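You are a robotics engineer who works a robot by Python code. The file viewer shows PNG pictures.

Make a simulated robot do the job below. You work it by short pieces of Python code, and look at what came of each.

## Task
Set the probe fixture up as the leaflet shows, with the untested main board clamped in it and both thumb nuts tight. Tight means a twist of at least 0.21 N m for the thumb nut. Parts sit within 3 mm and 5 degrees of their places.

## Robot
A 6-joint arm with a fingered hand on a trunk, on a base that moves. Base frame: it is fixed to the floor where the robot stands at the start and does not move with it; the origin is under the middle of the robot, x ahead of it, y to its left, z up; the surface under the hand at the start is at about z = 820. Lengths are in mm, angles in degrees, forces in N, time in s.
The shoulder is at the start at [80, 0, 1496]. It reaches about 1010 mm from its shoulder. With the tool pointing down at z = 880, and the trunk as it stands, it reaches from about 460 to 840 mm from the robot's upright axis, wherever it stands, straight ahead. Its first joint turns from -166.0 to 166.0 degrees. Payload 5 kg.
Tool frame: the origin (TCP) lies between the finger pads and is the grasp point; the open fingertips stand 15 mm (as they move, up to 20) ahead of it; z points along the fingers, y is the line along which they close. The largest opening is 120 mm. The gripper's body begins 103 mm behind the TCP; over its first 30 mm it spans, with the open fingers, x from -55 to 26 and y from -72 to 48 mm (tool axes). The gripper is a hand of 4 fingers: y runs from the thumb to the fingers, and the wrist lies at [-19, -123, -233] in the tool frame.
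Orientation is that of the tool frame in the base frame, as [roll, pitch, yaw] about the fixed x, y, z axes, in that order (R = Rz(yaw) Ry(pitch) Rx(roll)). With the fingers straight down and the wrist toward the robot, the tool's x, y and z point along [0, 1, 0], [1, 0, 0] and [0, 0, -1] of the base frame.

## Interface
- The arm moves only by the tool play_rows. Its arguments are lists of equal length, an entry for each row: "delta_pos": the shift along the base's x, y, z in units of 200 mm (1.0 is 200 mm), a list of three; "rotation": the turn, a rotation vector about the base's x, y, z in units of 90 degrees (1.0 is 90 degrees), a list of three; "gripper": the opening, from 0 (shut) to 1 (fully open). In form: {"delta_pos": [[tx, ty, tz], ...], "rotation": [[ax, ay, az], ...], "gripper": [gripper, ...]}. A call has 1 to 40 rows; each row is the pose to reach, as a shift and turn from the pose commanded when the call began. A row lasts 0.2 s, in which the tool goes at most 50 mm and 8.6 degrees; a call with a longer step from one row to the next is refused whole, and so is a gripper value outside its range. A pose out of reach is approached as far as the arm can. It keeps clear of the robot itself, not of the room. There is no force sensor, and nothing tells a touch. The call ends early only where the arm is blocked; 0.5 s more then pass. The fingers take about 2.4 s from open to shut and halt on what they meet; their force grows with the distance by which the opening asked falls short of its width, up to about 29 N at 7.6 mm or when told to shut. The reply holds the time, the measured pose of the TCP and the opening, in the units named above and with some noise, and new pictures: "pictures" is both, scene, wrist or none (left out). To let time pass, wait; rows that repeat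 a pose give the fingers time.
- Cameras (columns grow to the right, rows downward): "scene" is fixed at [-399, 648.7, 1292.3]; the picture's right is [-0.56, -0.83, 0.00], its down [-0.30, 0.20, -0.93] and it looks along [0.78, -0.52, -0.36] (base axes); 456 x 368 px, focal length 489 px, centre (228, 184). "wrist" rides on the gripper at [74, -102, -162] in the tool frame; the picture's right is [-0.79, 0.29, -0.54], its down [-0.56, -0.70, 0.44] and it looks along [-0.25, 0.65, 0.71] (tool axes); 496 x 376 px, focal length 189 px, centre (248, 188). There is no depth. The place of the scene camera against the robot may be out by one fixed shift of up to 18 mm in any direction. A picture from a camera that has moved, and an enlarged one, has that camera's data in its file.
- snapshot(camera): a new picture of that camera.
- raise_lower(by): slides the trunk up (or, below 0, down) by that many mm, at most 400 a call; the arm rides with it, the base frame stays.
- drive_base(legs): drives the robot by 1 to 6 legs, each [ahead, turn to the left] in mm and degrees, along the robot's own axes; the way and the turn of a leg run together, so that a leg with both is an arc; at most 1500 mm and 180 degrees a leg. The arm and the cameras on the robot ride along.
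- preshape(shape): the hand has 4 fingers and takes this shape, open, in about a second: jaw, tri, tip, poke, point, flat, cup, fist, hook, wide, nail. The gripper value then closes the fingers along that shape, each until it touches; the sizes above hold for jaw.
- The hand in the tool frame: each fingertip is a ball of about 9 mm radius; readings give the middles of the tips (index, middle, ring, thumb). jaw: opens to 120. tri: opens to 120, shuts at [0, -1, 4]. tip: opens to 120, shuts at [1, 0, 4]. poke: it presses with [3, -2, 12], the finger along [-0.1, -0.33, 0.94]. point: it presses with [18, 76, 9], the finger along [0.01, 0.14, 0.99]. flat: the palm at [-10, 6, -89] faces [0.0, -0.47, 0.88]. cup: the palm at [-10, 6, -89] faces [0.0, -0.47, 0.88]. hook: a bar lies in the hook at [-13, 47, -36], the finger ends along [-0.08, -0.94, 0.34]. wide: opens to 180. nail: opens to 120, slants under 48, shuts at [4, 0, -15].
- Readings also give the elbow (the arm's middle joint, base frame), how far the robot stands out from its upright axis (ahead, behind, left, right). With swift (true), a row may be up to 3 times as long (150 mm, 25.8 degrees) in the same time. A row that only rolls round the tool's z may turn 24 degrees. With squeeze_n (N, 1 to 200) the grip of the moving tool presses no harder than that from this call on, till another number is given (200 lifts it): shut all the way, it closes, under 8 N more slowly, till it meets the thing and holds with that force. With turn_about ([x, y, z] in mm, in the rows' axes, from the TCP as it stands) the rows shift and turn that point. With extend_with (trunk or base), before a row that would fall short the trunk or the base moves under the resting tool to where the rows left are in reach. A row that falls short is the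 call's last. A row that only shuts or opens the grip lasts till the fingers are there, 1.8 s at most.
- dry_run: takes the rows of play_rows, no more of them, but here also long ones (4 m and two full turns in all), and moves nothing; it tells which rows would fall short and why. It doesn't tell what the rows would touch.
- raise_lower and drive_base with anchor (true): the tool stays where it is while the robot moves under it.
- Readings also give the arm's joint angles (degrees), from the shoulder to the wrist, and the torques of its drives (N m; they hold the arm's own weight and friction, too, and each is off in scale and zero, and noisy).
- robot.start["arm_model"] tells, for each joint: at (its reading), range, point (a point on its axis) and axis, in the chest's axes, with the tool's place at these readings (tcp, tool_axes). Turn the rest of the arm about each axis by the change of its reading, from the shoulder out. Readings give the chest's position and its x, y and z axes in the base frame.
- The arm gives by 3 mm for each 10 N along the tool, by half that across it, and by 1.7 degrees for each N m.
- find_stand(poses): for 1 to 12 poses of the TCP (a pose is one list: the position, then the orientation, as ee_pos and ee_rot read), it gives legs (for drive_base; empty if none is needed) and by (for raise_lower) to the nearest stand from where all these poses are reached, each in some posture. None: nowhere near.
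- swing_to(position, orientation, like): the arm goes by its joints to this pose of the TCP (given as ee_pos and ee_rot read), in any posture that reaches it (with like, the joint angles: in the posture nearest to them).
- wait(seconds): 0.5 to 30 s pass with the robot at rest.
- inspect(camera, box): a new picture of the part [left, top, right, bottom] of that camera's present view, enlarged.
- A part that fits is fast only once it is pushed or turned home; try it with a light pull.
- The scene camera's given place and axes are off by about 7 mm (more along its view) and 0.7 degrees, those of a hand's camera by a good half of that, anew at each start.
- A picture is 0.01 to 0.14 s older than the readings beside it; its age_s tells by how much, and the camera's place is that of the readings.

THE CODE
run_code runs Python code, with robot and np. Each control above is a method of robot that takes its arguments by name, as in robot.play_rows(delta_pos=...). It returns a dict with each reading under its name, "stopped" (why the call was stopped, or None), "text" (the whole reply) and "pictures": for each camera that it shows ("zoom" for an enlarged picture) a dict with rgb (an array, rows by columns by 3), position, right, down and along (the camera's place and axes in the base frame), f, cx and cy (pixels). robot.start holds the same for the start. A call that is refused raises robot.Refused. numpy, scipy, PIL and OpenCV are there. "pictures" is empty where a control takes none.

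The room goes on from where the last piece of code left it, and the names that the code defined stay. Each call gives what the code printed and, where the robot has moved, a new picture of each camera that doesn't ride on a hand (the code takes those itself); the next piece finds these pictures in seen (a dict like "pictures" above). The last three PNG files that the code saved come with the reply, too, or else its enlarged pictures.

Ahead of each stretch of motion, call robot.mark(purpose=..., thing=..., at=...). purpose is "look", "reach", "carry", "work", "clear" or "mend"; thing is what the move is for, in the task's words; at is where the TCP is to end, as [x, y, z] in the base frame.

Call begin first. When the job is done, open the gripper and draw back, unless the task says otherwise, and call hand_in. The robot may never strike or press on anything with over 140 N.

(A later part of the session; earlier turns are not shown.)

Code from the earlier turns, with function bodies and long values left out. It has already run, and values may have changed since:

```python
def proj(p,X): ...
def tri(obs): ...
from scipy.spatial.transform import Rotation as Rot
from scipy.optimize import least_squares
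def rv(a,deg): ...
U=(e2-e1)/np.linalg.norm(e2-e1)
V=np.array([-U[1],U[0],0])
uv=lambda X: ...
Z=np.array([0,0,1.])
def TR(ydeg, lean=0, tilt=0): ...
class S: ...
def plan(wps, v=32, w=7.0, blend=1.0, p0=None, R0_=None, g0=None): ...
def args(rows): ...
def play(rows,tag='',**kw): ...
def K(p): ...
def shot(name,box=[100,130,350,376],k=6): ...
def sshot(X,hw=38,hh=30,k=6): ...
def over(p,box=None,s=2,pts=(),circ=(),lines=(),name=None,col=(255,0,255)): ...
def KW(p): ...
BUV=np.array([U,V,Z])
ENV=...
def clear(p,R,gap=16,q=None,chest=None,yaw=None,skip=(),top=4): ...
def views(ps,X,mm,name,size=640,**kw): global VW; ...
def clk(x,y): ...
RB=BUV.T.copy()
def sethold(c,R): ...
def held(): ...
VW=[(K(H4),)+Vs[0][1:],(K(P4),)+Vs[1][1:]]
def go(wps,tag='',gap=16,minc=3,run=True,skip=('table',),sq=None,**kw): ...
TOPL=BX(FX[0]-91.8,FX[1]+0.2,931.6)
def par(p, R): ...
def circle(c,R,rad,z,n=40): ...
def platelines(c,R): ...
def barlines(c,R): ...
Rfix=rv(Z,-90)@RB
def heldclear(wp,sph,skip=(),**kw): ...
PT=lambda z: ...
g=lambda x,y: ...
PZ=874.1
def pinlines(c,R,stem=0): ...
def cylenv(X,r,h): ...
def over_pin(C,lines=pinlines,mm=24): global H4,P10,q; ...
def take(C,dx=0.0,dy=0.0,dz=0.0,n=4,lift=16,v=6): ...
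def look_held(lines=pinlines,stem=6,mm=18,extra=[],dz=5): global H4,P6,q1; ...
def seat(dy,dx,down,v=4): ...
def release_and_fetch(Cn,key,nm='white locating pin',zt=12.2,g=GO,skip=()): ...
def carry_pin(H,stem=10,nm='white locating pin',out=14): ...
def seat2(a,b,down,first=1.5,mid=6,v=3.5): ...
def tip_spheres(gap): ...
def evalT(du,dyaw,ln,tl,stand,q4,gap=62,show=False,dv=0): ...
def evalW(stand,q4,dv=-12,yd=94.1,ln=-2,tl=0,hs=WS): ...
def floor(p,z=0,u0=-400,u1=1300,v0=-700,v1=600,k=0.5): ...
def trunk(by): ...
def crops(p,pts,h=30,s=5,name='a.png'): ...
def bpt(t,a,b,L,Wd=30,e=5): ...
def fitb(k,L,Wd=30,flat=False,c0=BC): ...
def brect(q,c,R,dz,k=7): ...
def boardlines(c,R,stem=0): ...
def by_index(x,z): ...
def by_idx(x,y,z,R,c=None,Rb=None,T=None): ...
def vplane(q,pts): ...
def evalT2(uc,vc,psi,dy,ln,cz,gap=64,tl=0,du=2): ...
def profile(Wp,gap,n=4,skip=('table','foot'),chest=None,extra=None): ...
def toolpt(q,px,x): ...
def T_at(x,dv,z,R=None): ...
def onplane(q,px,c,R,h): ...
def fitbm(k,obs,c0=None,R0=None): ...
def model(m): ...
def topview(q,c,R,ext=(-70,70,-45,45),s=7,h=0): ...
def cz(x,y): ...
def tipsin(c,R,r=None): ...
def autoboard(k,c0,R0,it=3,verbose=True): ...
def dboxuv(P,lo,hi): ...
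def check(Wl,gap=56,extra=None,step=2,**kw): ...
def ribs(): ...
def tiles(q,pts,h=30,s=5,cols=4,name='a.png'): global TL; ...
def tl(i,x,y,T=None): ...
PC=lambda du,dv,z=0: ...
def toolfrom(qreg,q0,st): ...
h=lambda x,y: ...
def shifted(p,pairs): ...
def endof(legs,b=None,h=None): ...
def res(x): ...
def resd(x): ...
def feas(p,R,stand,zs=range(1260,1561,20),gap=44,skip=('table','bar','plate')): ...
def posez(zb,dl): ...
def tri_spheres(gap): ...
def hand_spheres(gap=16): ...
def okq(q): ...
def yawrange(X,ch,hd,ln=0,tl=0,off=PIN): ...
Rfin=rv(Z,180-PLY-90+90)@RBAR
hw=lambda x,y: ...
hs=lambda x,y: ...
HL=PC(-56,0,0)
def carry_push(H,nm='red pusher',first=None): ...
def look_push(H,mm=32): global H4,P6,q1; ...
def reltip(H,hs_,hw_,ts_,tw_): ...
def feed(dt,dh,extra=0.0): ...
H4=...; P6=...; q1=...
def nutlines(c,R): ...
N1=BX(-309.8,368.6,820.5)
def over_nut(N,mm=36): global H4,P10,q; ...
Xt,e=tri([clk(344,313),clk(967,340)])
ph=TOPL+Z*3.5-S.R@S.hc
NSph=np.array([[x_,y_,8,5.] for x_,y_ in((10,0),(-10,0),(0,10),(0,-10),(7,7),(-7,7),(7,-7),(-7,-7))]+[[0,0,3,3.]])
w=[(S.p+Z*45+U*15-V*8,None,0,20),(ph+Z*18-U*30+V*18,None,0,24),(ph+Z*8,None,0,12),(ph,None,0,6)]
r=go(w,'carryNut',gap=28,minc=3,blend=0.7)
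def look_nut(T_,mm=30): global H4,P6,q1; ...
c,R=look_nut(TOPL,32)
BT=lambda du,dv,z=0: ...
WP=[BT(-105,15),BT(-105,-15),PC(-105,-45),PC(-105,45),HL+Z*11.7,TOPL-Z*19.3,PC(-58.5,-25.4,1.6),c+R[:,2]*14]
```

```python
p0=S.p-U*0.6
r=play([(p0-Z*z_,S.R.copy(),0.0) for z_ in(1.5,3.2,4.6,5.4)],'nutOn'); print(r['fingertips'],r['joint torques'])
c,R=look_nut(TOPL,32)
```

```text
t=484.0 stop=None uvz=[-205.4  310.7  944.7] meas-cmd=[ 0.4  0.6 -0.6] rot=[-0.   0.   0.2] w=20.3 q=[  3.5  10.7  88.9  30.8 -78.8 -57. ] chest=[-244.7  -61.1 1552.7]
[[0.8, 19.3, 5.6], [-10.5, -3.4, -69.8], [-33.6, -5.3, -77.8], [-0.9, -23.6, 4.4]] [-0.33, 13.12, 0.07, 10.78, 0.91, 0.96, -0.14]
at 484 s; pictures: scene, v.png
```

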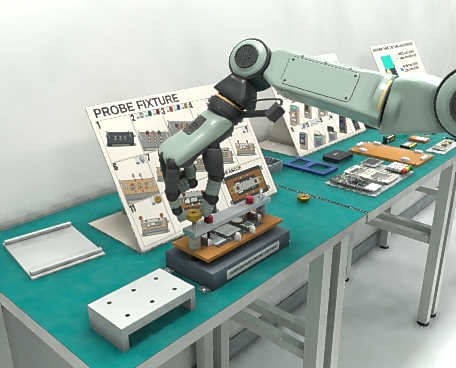

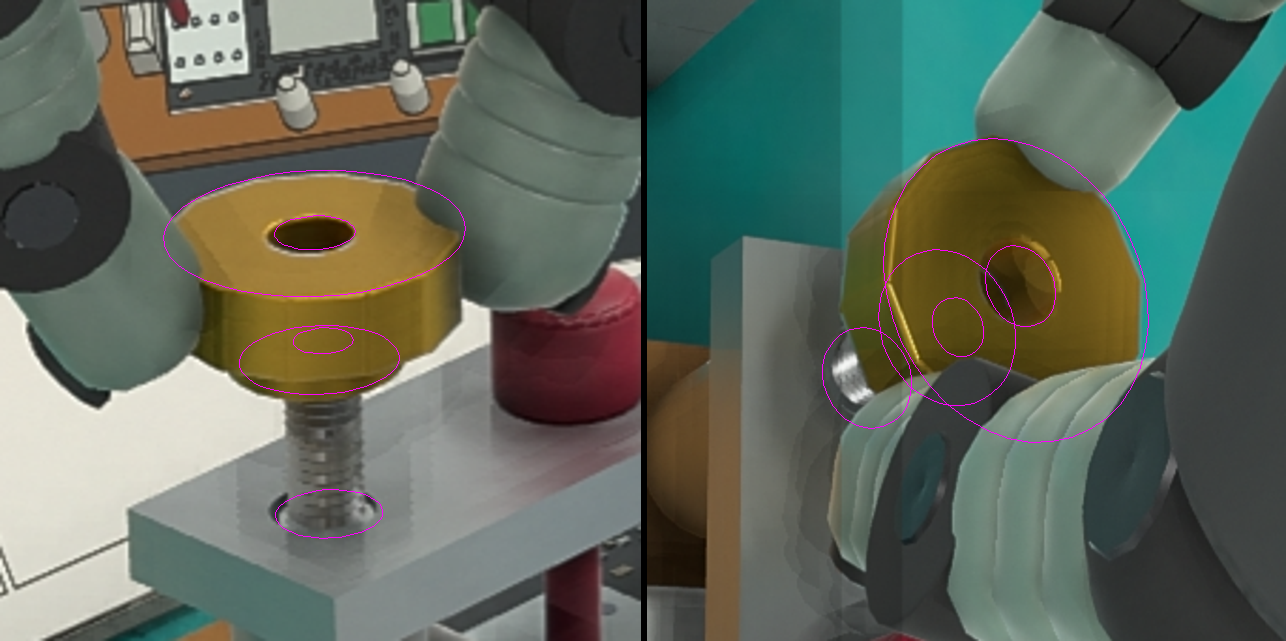

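```python
AX=S.hc[:2].copy()      # nut axis in the tool frame
def axispt(): return S.p+S.R@np.r_[AX,0]
def turnrows(A,yd0,yd1,z0,z1,step=10,g=0.0,ease=True):
    n=max(1,int(np.ceil(abs(yd1-yd0)/step))); n+=1 if ease else 0; rows=[]
    vel=np.ones(n)
    if ease and n>2: vel[0]=vel[-1]=0.5
    f=np.cumsum(vel)/vel.sum()
    for t in f:
        R=TR(yd0+(yd1-yd0)*t,0,0); rows.append((np.r_[A[:2],z0+(z1-z0)*t]-R@np.r_[AX,0],R,g))
    return rows
AL=axispt()+U*0.5; print(uv(AL),uv(TOPL))
robot.mark(purpose='work',thing='thumb nut',at=list(map(float,S.p)))
rows=turnrows(AL,65,15,S.p[2],S.p[2]-4,step=8)
print(robot.dry_run(**args(rows))['text'][:120])
r=play(rows,'turn'); print(r['fingertips'],r['joint torques'])
c,R=look_nut(TOPL,32)
```

```text
[-203.3  308.8  945.3] [-203.2  308.8  931.6]
every row is in reach
fingertips at the last pose, as now bent (base frame): [[269.0, 283.0, 936.0], [255.0, 262.0, 1011
t=486.1 stop=None uvz=[-203.   310.5  940.6] meas-cmd=[ 0.7 -0.7 -0.7] rot=[ 0.3 -0.3  0.3] w=21.0 q=[ -7.8   2.   99.   -3.1 -63.8   5.2] chest=[-245.   -61.2 1552.7]
[[0.8, 19.3, 5.6], [-10.5, -3.4, -69.8], [-33.6, -5.3, -77.8], [-1.3, -22.5, 3.4]] [-0.76, 11.93, 0.35, 11.42, -0.07, 1.73, 0.01]
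at 486 s; pictures: scene, v.png
```

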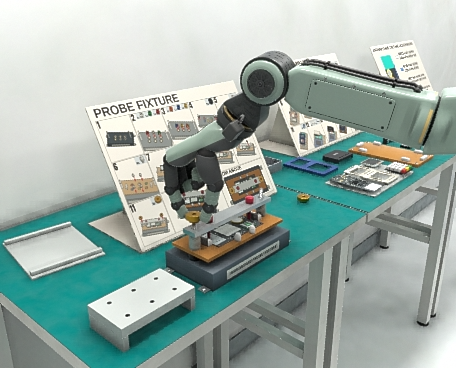

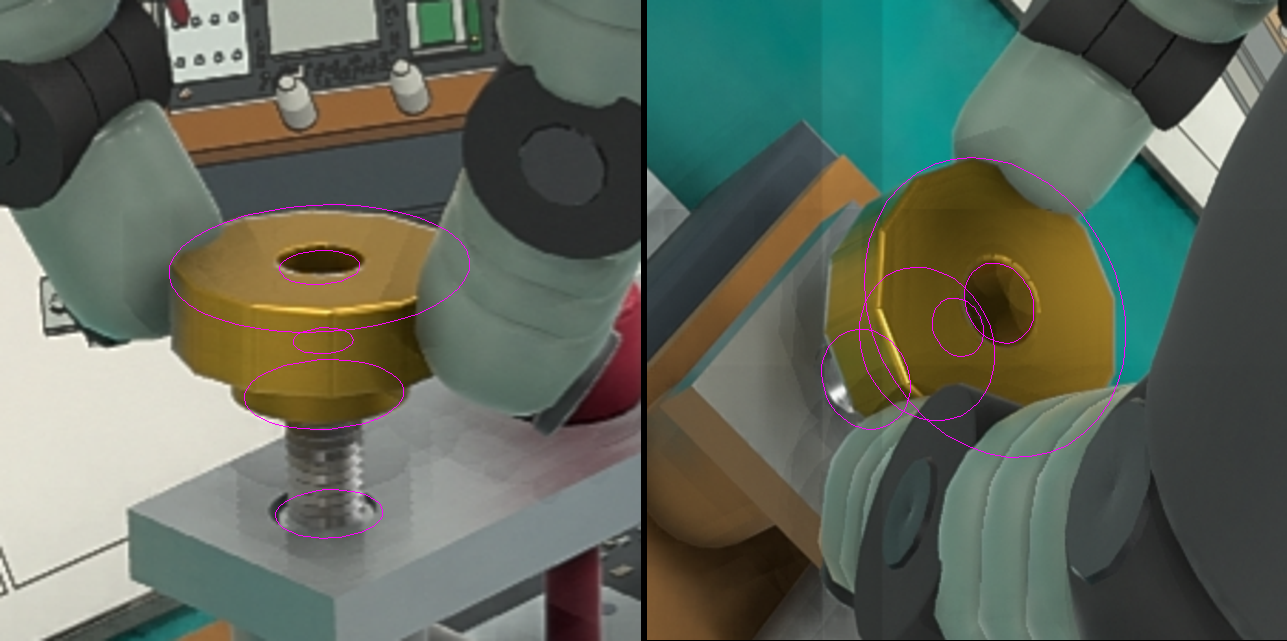

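```python
views([K(H4),q1],TOPL+Z*1,22,'v.png',size=900)
over(q1,None,1,name='b.png',lines=barlines(PT(912.3),Rfin)[1:2]+[circle(TOPL,np.eye(3),4,z_) for z_ in(-19.3,)]+platelines(PT(PZ),Rfix)[1:2])
```

```text
at 486 s; pictures: v.png, b.png
```

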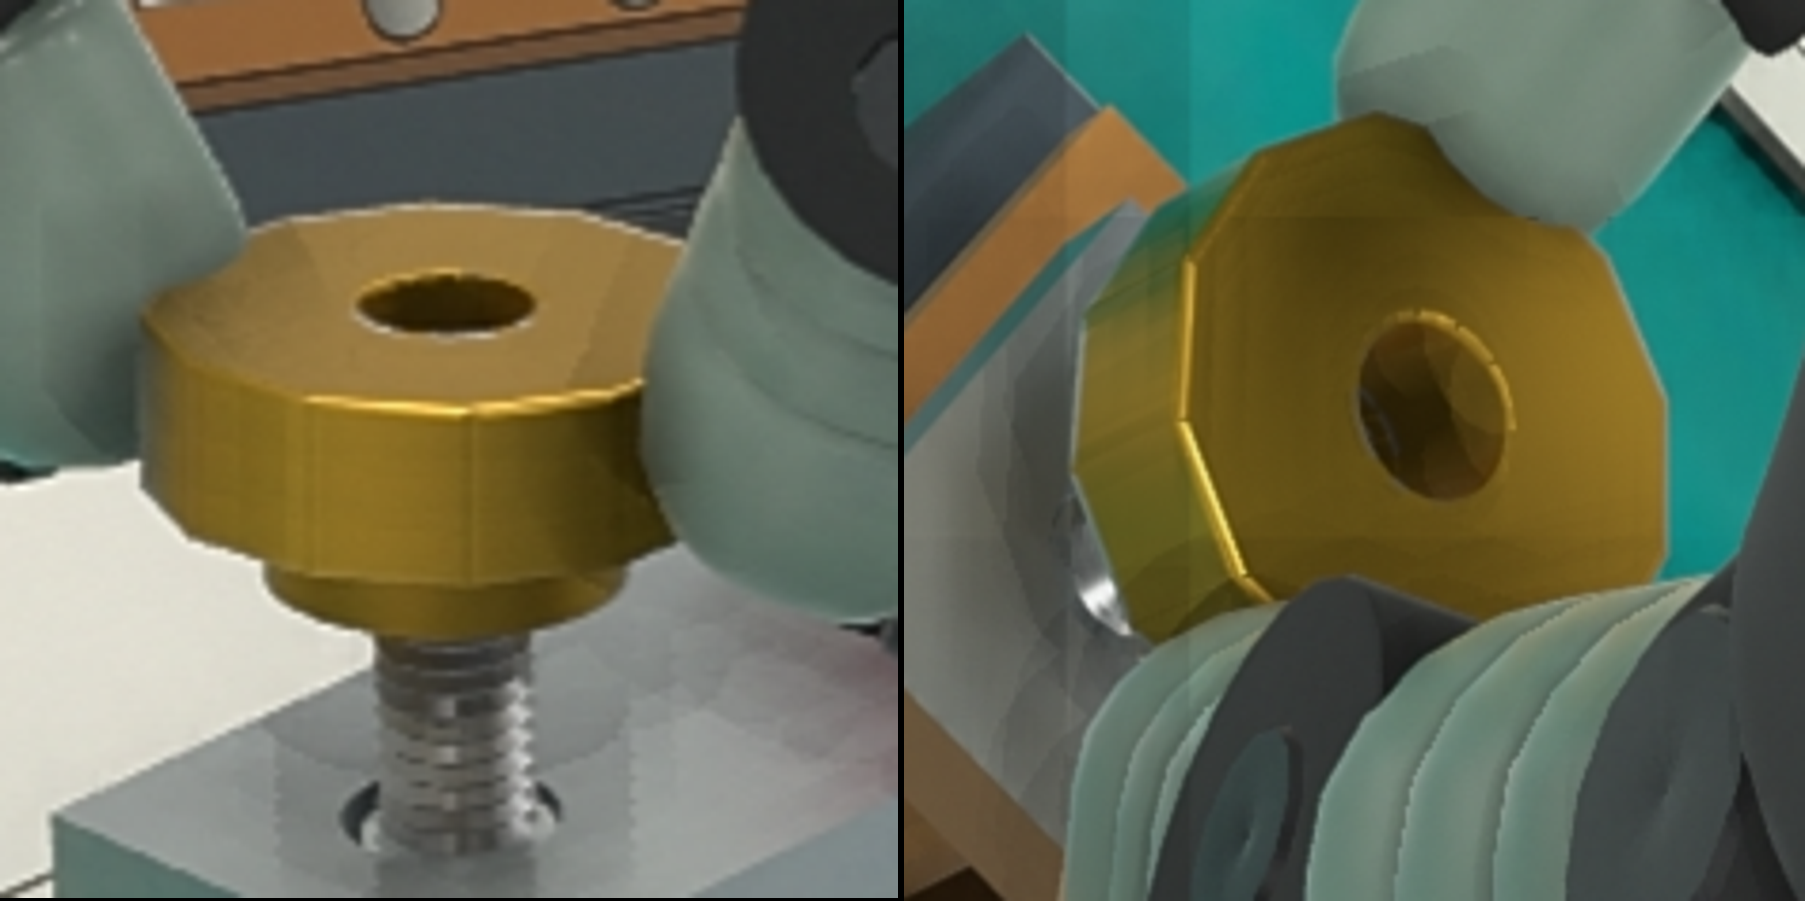

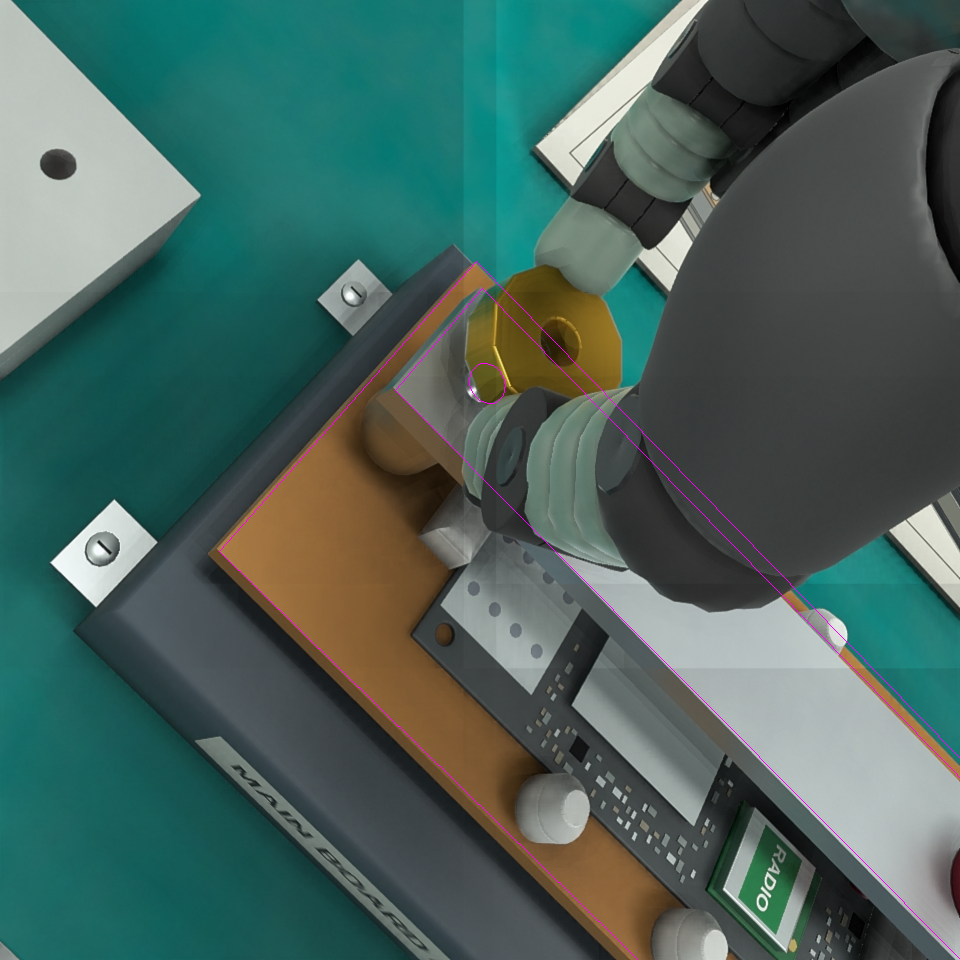

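```python
def fitnut(top,bot,cen,c0,free=0.5,hb=9.0,verbose=True):
    O=[(clk(*t),0) for t in top]+[(clk(*t),-hb) for t in bot]; Cn=[clk(*t) for t in cen]; pS=VW[0][0]; best_=None
    for ph0 in(0,7.5,15,22.5):
        def res(x):
            R=Rot.from_rotvec(np.radians([x[3],x[4],0])).as_matrix(); out=[]
            a=np.radians(x[5]+30*np.arange(12)); ring=np.outer(np.cos(a),U)+np.outer(np.sin(a),V)
            for (p,u_,v_),z in O:
                P=c0+x[:3]+(ring*x[9]+Z*z*x[10])@R.T+(0 if p is pS else x[6:9]); d=proj(p,P)-[u_,v_]; out+=list(d[np.argmin((d**2).sum(1))]/0.7)
            for p,u_,v_ in Cn: out+=list((proj(p,c0+x[:3]+(0 if p is pS else x[6:9]))-[u_,v_])/0.4)
            return np.r_[out,x[6:9]/free,(x[9]-14.9)/0.2,(x[10]-1)/0.1]
        s=least_squares(res,np.r_[0,0,0,0,0,ph0,0,0,0,14.9,1],loss='soft_l1')
        if best_ is None or s.cost<best_.cost: best_=s
    x=best_.x; n=Rot.from_rotvec(np.radians([x[3],x[4],0])).apply(Z)
    if verbose: print('nut top',np.round((c0+x[:3])@BUV.T,2),'lean(u,v)',uv(n*57.3)[:2],'phase',round(x[5]%30,1),'R',round(x[9],2),'head',round(hb*x[10],1),'shift2',uv(x[6:9]),'res',np.abs(best_.fun).max().round(1))
    return c0+x[:3],n
Xt,n=fitnut([(470,410),(307,402),(143,318),(435,203),(585,212),(1190,262),(1183,418),(1243,575),(1255,155),(1380,112),(1600,245),(1665,405),(1665,552)],[(470,582),(307,575),(190,540),(143,487),(1087,322),(1074,468),(1150,640)],[(446,304),(1433,405)],c+Z*14)
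print('model top',uv(c+R[:,2]*14),'axis at post top',uv(Xt+n*(931.6-Xt[2])/n[2]-TOPL),'collar bottom',uv(Xt-n*14-TOPL))
```

```text
nut top [-203.   308.9  940.4] lean(u,v) [4.  3.2] phase 19.4 R 14.79 head 8.8 shift2 [-0.1 -0.  -0.6] res 5.3
model top [-203.3  308.8  939.7] axis at post top [-0.4 -0.4  0. ] collar bottom [-0.8 -0.7 -5.2]
at 486 s; pictures: none, as the robot has not moved
```

```python
Rr=Rot.from_rotvec(np.cross(Z,n)).as_matrix()
sethold(Xt-n*14,Rr@RB)
R1=Rr.T@S.R; ctop=np.r_[TOPL[:2],Xt[2]-0.6]; p1=ctop-Z*14-R1@S.hc
rows=plan([(p1,R1,0,2)],w=2,blend=0.4)
r=play(rows,'level'); print(r['fingertips'],r['joint torques'])
c,R=look_nut(TOPL,32); views([K(H4),q1],TOPL+Z*1,22,'v.png',size=900,lines=[circle(c,R,14.8,14),circle(c,R,8.8,0)])
```

```text
t=487.1 stop=None uvz=[-204.9  310.3  941.3] meas-cmd=[-1.  -0.8  0.5] rot=[ 0.1 -0.1  0.2] w=21.2 q=[-10.8   1.1  99.3  -9.8 -62.1   7.8] chest=[-245.1  -61.  1552.7]
[[0.8, 19.3, 5.6], [-10.5, -3.4, -69.8], [-33.6, -5.3, -77.8], [-0.1, -23.1, 2.4]] [-0.45, 10.42, -0.32, 11.21, -0.39, 1.83, 0.02]
at 487 s; pictures: scene, v.png
```

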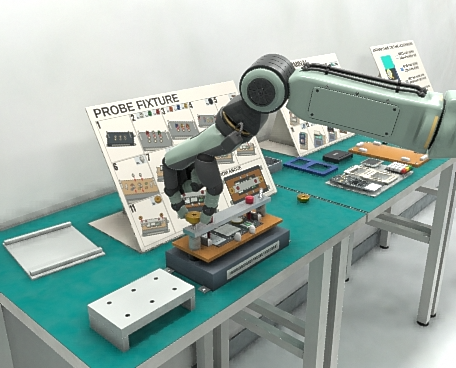

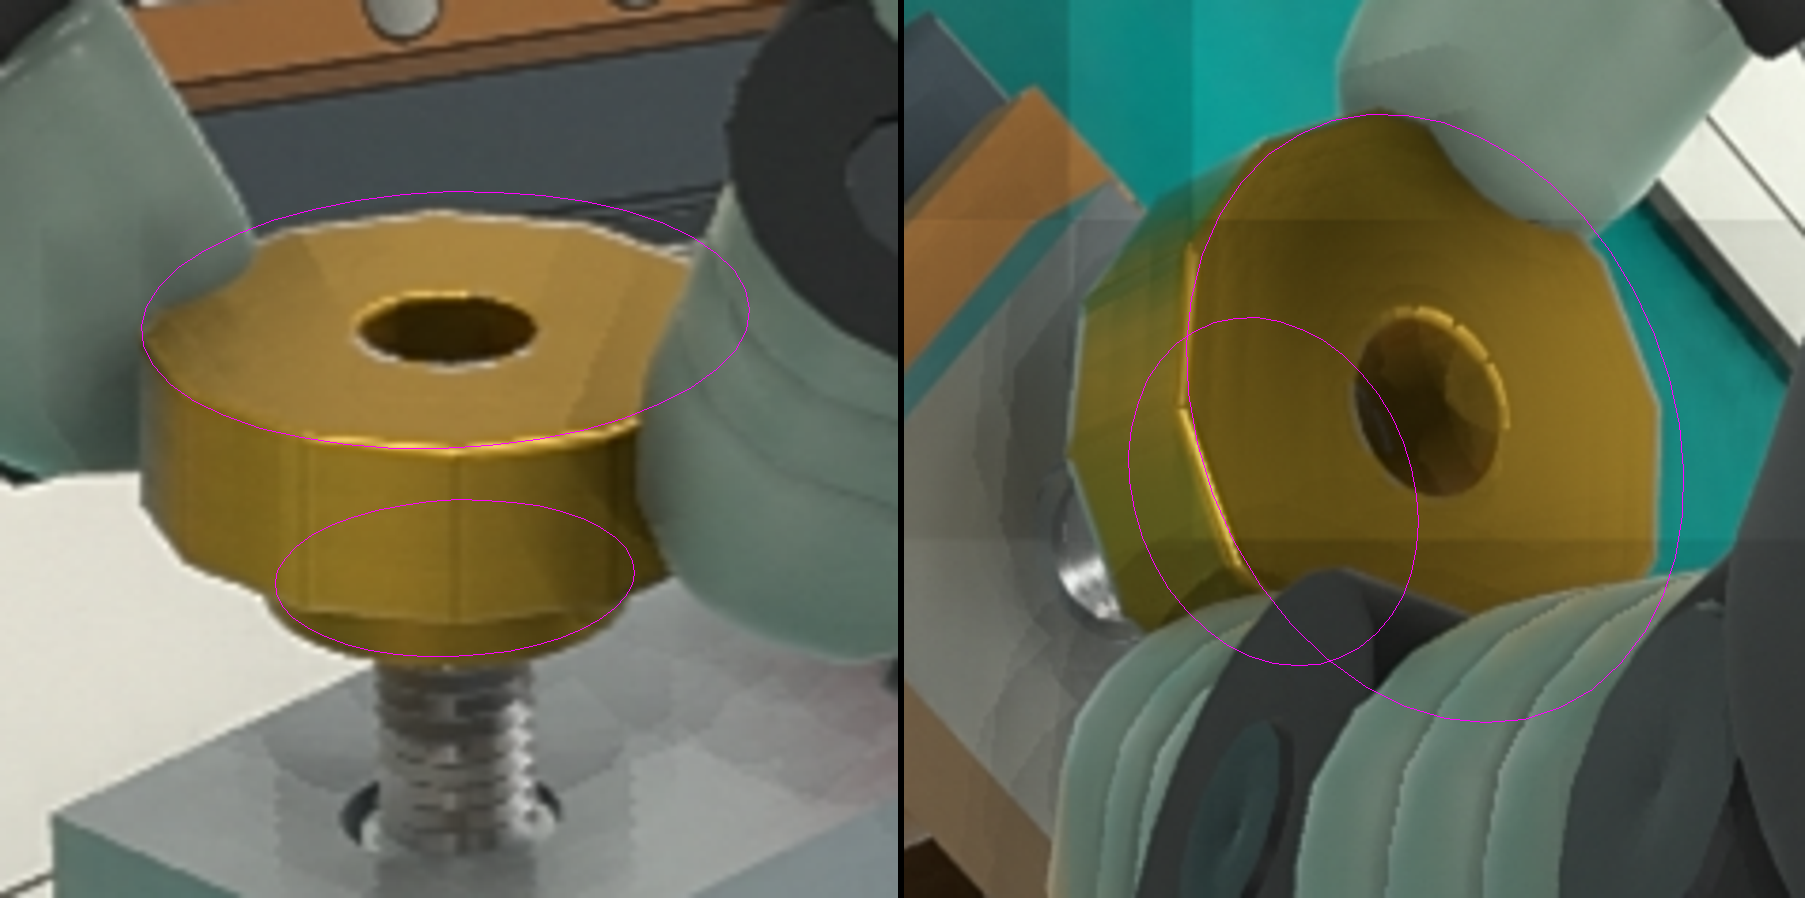

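```python
p0=S.p.copy()
r=play([(p0-Z*z_,S.R.copy(),0.0) for z_ in(1.3,3,4.3,5)],'down'); print(r['fingertips'],r['joint torques'])
c,R=look_nut(TOPL,32); views([K(H4),q1],TOPL-Z*4,22,'v.png',size=900,lines=[circle(c,R,14.8,14),circle(c,R,8.8,0)]); print(uv(c))
```

```text
t=488.0 stop=None uvz=[-204.7  311.6  936.4] meas-cmd=[-0.8  0.5  0.6] rot=[ 0.  -0.1  0.2] w=21.2 q=[-10.8   1.2  98.4  -9.9 -61.3   7.9] chest=[-243.6  -60.5 1552.9]
[[0.8, 19.3, 5.6], [-10.5, -3.4, -69.8], [-33.6, -5.3, -77.8], [-0.1, -23.1, 2.4]] [-0.02, 11.32, 0.35, 11.23, -0.24, 2.07, 0.04]
[-203.2  308.8  920.8]
at 488 s; pictures: scene, v.png
```

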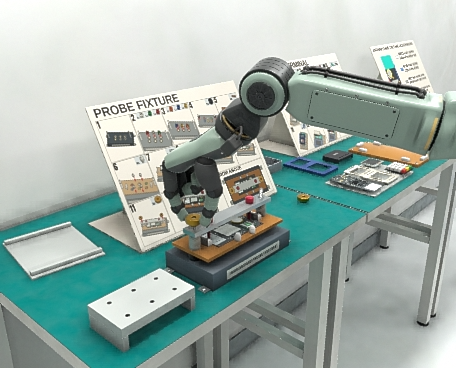

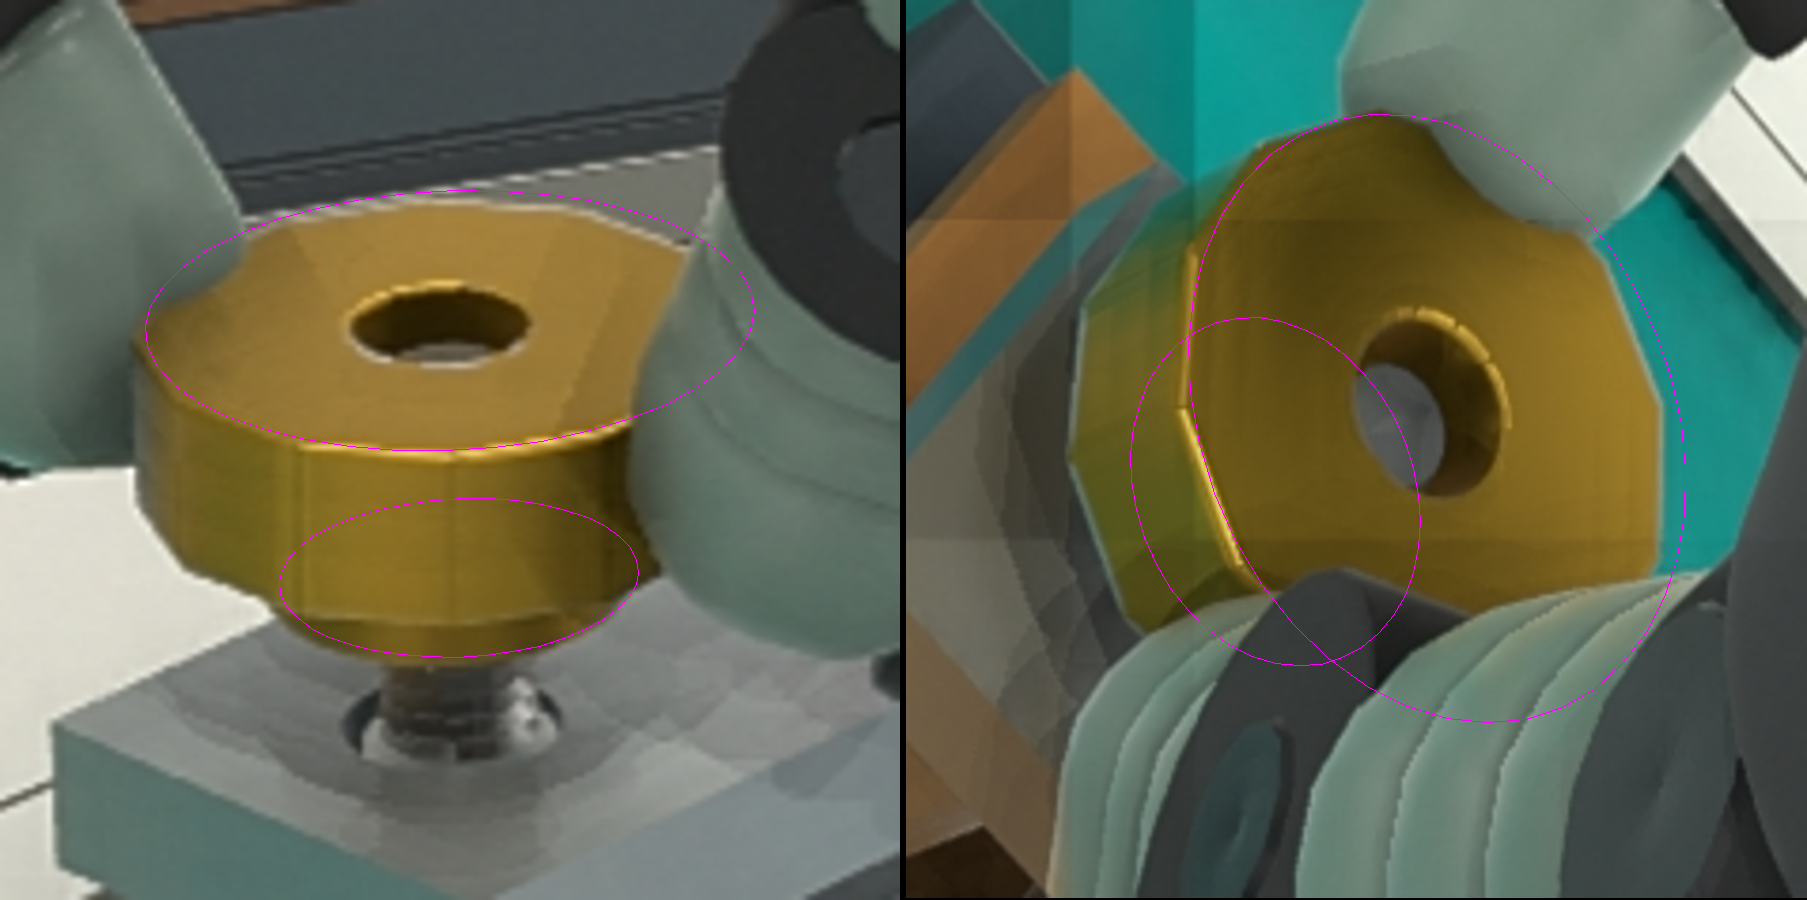

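```python
p0=S.p+U*0.4-V*0.2
r=play([(p0-Z*z_,S.R.copy(),0.0) for z_ in(1.3,3,4.3,5)],'down'); print(r['fingertips'],r['joint torques'])
c,R=look_nut(TOPL,32); views([K(H4),q1],TOPL-Z*8,22,'v.png',size=900,lines=[circle(c,R,14.8,14),circle(c,R,8.8,0)]); print(uv(c))
```

```text
t=489.0 stop=None uvz=[-202.9  310.8  932.6] meas-cmd=[ 0.6 -0.   1.8] rot=[ 0.1 -0.1  0.2] w=21.3 q=[-10.8   1.1  97.9  -9.9 -60.6   8. ] chest=[-244.1  -60.7 1552.9]
[[0.9, 17.5, 5.4], [-10.5, -3.4, -69.8], [-33.6, -5.3, -77.8], [-0.1, -23.1, 2.4]] [0.71, 9.13, 0.18, 9.67, -0.41, 1.6, -0.07]
[-202.8  308.6  915.8]
at 489 s; pictures: scene, v.png
```

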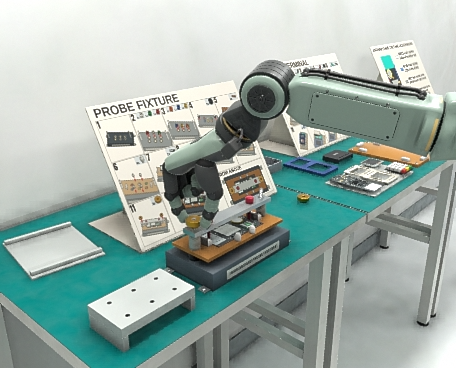

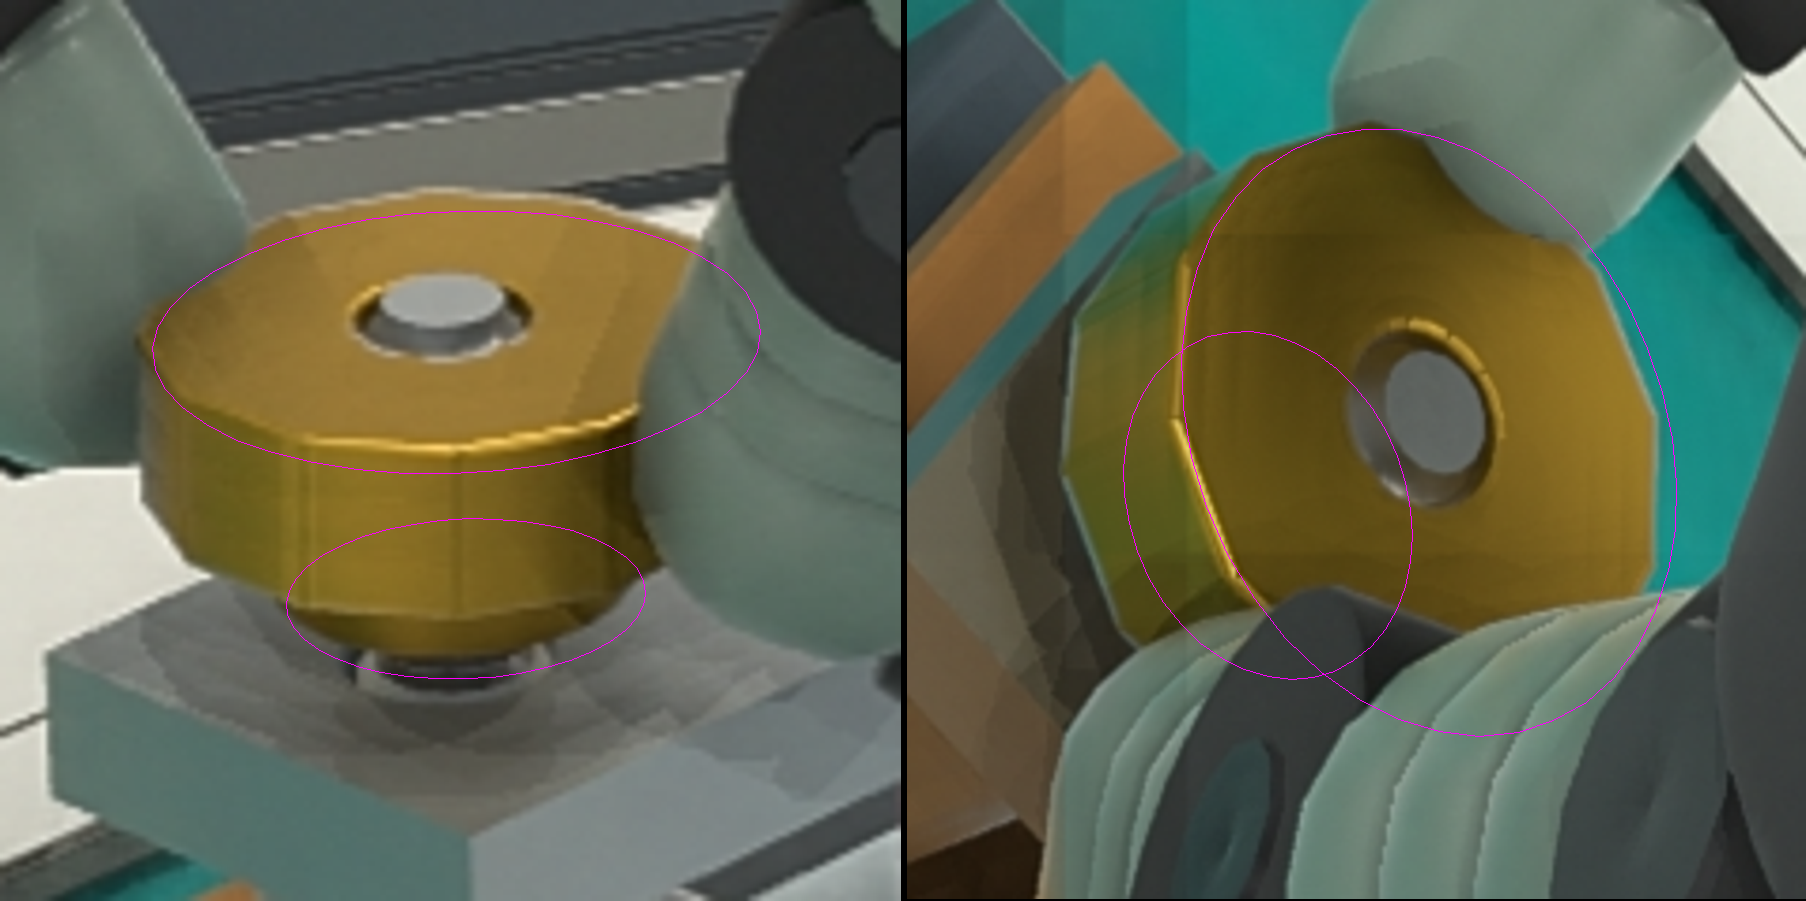

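```python
c,R=held(); A0=c.copy(); dA=-U*0.4+V*0.3
def swing(A,ang,dz=0.0,step=8.0,g=0.0,dA=np.zeros(3),p0=None,R0=None):
    p0=S.p if p0 is None else p0; R0=S.R if R0 is None else R0
    n=int(np.ceil(abs(ang)/step))+1; vel=np.ones(n); vel[0]=vel[-1]=0.5; f=np.cumsum(vel)/vel.sum()
    return [(A+rv(Z,ang*t)@(p0-A)+Z*dz*t+dA*min(1,3*t),rv(Z,ang*t)@R0,g) for t in f]
def fingerclear(rows,gap,keys=('puL','puR','fbar')):
    w={}
    for i,(p_,R_,g_) in enumerate(rows):
        for k,v in clear(p_,R_,gap,top=40):
            if k in keys and (k not in w or v<w[k][0]): w[k]=(float(v),i,round(float(par(p_,R_)[3])))
    return w
for a in(-65,-72,-79):
    rows=swing(A0,a,0.2,dA=dA); print(a,fingerclear(rows,27),fingerclear(rows[-1:],40))
rows=swing(A0,-72,0.2,dA=dA)
print(robot.dry_run(**args(rows))['text'][:60])
r=play(rows,'turn'); print(r['fingertips'],r['joint torques'])
def look2(T_,dz=-8,mm=24):
    global H4,P6,q1
    H4=sshot(T_+Z*dz); P6=shot('w',[170,170,310,320]); q1=KW(P6)
    views([K(H4),q1],T_+Z*dz,mm,'v.png',size=800,lines=[circle(T_,np.eye(3),3,0)])
look2(TOPL)
```

```text
-65 {'fbar': (4.7, 6, -32), 'puL': (8.7, 9, -50), 'puR': (101.3, 7, -39)} {'fbar': (6.1, 0, -50), 'puL': (8.2, 0, -50), 'puR': (102.0, 0, -50)}
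-72 {'fbar': (4.7, 5, -29), 'puL': (6.1, 9, -57), 'puR': (101.4, 6, -37)} {'puL': (4.8, 0, -57), 'fbar': (5.6, 0, -57), 'puR': (103.0, 0, -57)}
-79 {'fbar': (4.7, 5, -29), 'puL': (3.6, 10, -64), 'puR': (101.4, 6, -36)} {'puL': (1.4, 0, -64), 'fbar': (5.4, 0, -64), 'puR': (99.5, 0, -64)}
every row is in reach
fingertips at the last pose, as now be
t=491.3 stop=None uvz=[-202.5  310.4  932.1] meas-cmd=[-1.2  0.1  1.1] rot=[-0.3 -0.1  0.5] w=18.8 q=[-23.5  18.3  75.3 -39.6 -98.1  86.5] chest=[-244.1  -60.3 1552.9]
[[0.9, 17.5, 5.4], [-10.5, -3.4, -69.8], [-33.6, -5.3, -77.8], [-1.8, -24.3, 3.8]] [0.49, 13.85, 0.23, 9.31, -1.35, 0.41, 0.09]
at 491 s; pictures: scene, v.png
```

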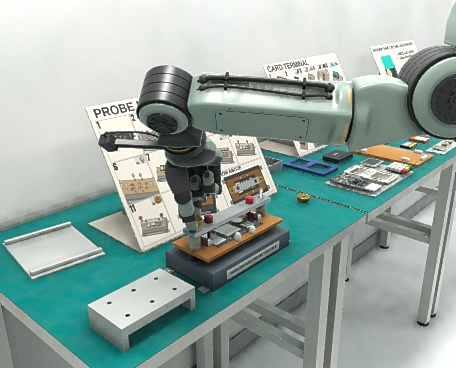

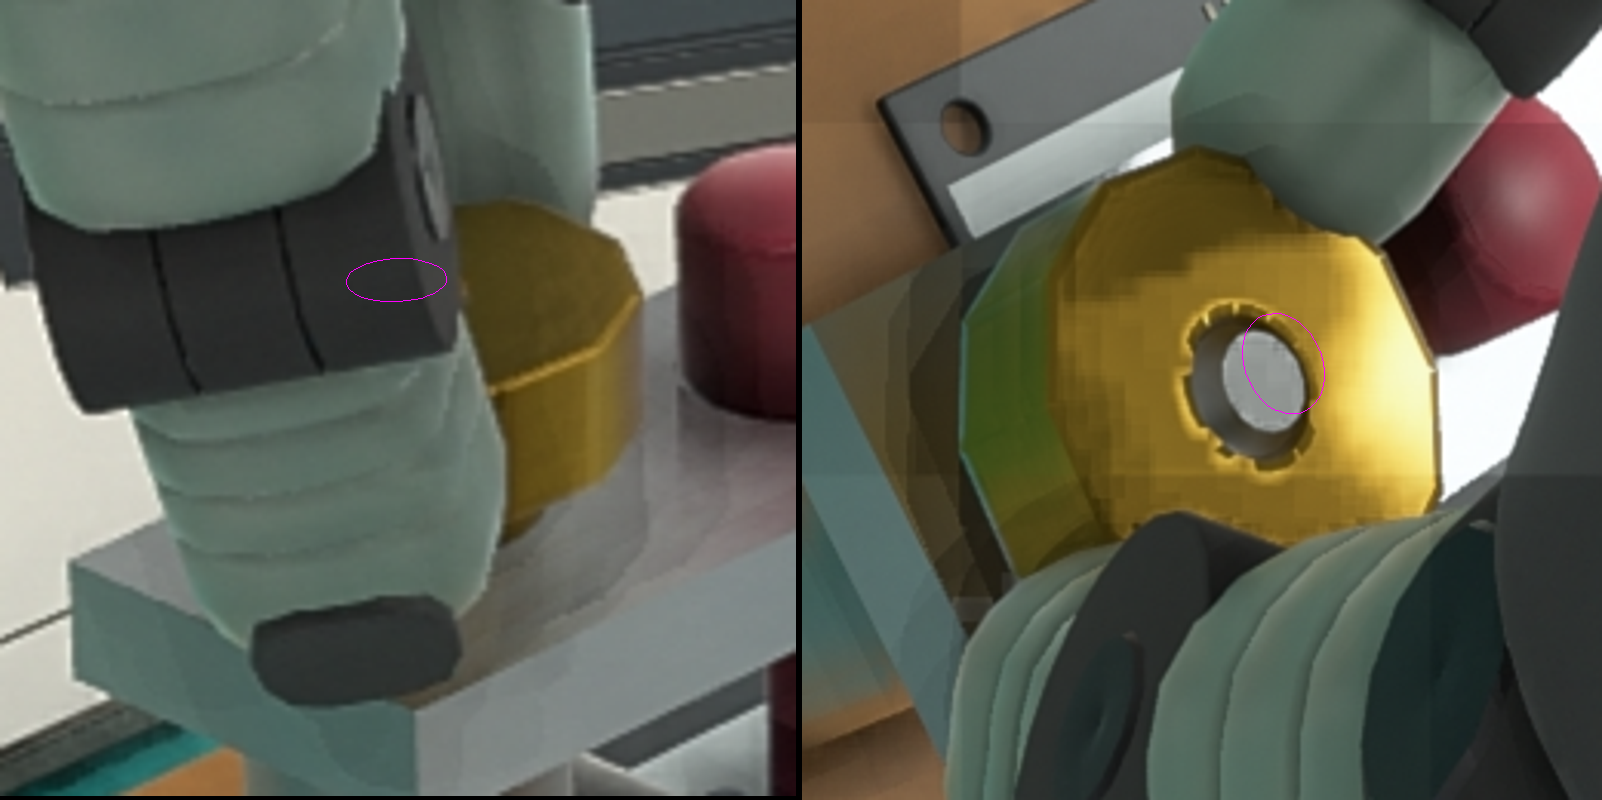

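```python
GOPEN=0.315; AX=np.array([0.6,-0.6])
AL=TOPL.copy()
def hpose(A,yd,z): 
    R=TR(yd,0,0); return np.r_[A[:2],z]-R@np.r_[AX,0],R
zt=930.7-2.5+4.3
rows=[(S.p+Z*0.8,S.R.copy(),GOPEN)]+plan([hpose(AL,-30,zt)+(GOPEN,),hpose(AL,56,zt)+(GOPEN,)],w=8.3,blend=0.3,p0=S.p+Z*0.8,g0=GOPEN)
print(len(rows),fingerclear(rows,38))
r=play([(S.p.copy(),S.R.copy(),GOPEN)],'open'); print(r['fingertips'])
if r['gripper_width']>33:
    r=play(rows[1:],'back'); print(r['fingertips'],r['joint torques'])
look2(TOPL)
```

```text
16 {'puL': (3.7, 15, 56), 'fbar': (6.3, 0, -57), 'puR': (97.9, 4, -29)}
t=493.0 stop=None uvz=[-201.1  309.7  930.2] meas-cmd=[ 0.2 -0.5 -0.8] rot=[-0.4  0.   0.2] w=37.3 q=[-23.4  18.2  75.1 -39.6 -98.   86.5] chest=[-243.1  -60.5 1552.9]
[[0.0, 28.3, 5.0], [-11.9, -6.8, -56.2], [-33.0, -8.2, -64.4], [0.1, -29.2, 2.5]]
t=496.5 stop=None uvz=[-202.7  309.3  932.3] meas-cmd=[ 0.6 -0.3 -0.2] rot=[ 0.1 -0.3  0.1] w=37.6 q=[  2.7   7.8  90.4  27.4 -72.6 -49. ] chest=[-242.6  -60.8 1552.4]
[[0.0, 28.3, 5.0], [-11.8, -5.2, -55.9], [-33.0, -8.2, -64.4], [-0.7, -30.5, 3.3]] [-0.35, 12.08, 0.28, 11.29, 0.89, 1.01, -0.11]
at 496 s; pictures: scene, v.png
```

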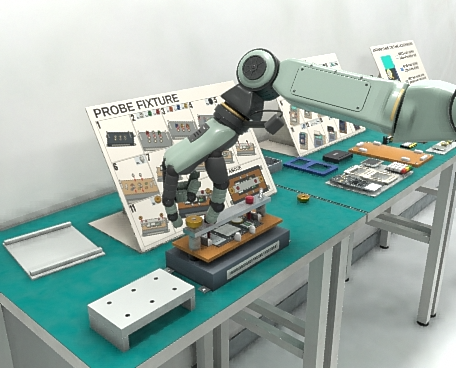

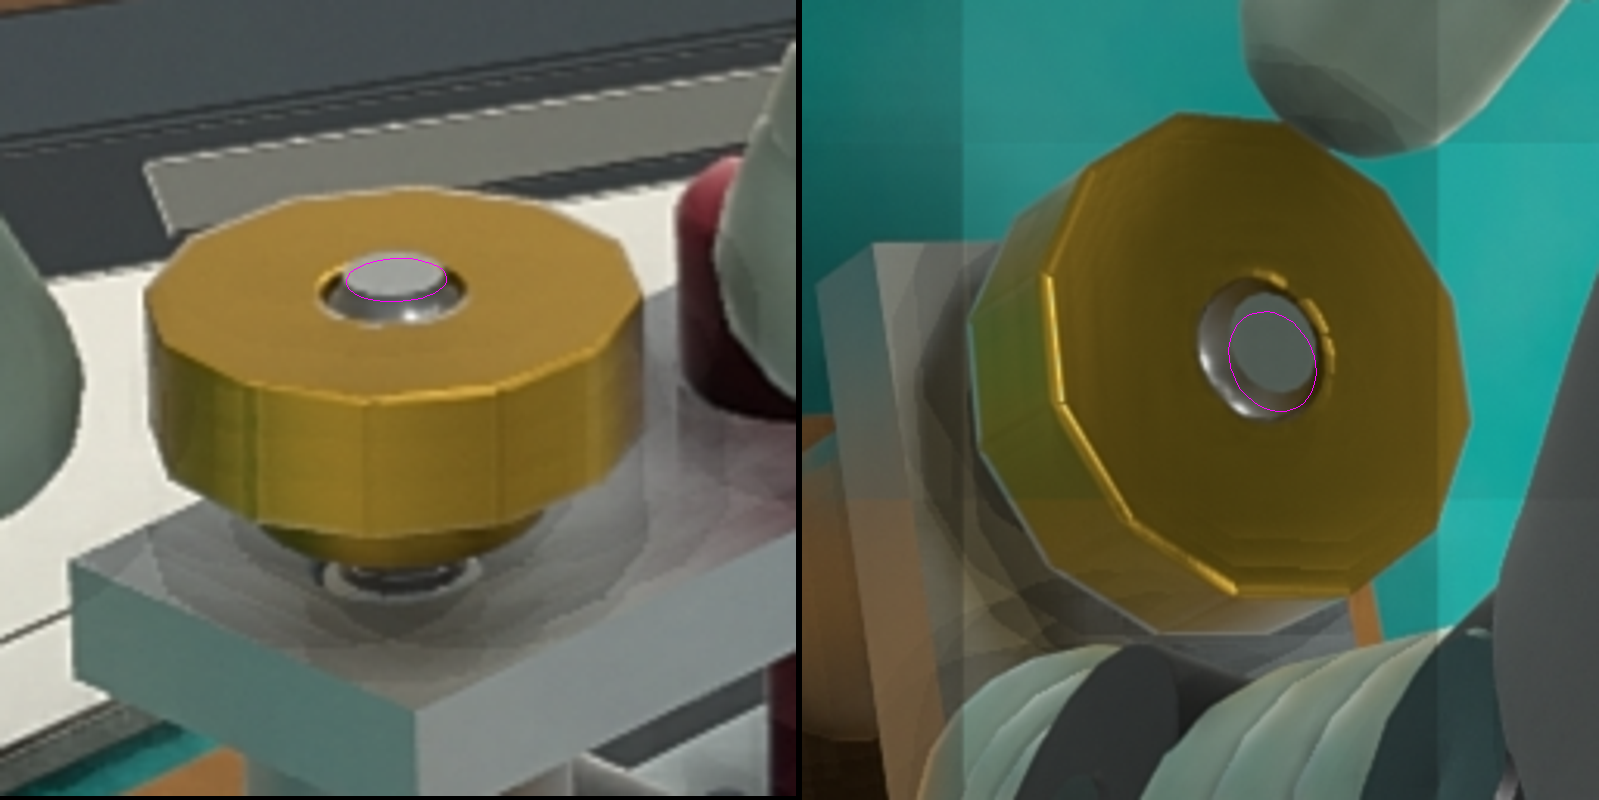

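```python
AL=TOPL-U*0.9; AX=np.array([0.5,-1.3])
def roll(A,yd0,yd1,z0,z1,g,step=19):
    n=int(np.ceil(abs(yd1-yd0)/step))+1; vel=np.ones(n); vel[0]=vel[-1]=0.5; f=np.cumsum(vel)/vel.sum()
    return [hpose(A,yd0+(yd1-yd0)*t,z0+(z1-z0)*t)+(g,) for t in f]
GC=0.14
rows=[hpose(AL,56,zt)+(GC,)]+roll(AL,56,-60,zt,zt-0.4,GC)
print(len(rows),fingerclear(rows,27))
try: print(robot.dry_run(**args(rows))['text'][:300])
except Exception as e: print('ERR',e)
```

```text
9 {'fbar': (5.6, 0, 56), 'puL': (5.9, 8, -60), 'puR': (97.7, 6, -35)}
every row is in reach
fingertips at the last pose, as now bent (base frame): [[270.0, 251.0, 927.0], [239.0, 267.0, 988.0], [222.0, 254.0, 997.0], [230.0, 293.0, 929.0]]
at 496 s; pictures: scene
```

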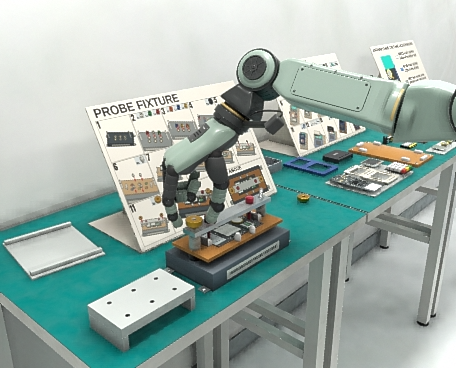

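```python
def nutdrop(T_,name=None):
    # scene picture of the nut, upright
    global H4
    H4=sshot(T_-Z*8); return H4
robot.mark(purpose='work',thing='thumb nut',at=list(map(float,S.p)))
rows=[hpose(AL,56,zt)+(0.28,),hpose(AL,56,zt)+(GC,)]+roll(AL,56,-60,zt,zt-0.4,GC,15)
try:
    r=play(rows,'stroke',squeeze_n=9); print(r['fingertips'],r['joint torques'])
    look2(TOPL)
except robot.Refused as e: print('refused',e)
```

```text
t=500.0 stop=None uvz=[-202.7  309.2  932.1] meas-cmd=[0.  0.2 0. ] rot=[-0.2 -0.4  0.5] w=24.3 q=[-22.9  16.   79.2 -37.6 -96.9  90.6] chest=[-245.1  -59.9 1553.3]
[[1.7, 20.4, 5.2], [-11.6, -3.4, -70.5], [-33.4, -5.0, -77.6], [-0.7, -23.8, 4.2]] [0.81, 14.66, 0.03, 10.41, -1.52, 0.81, 0.19]
at 500 s; pictures: scene, v.png
```

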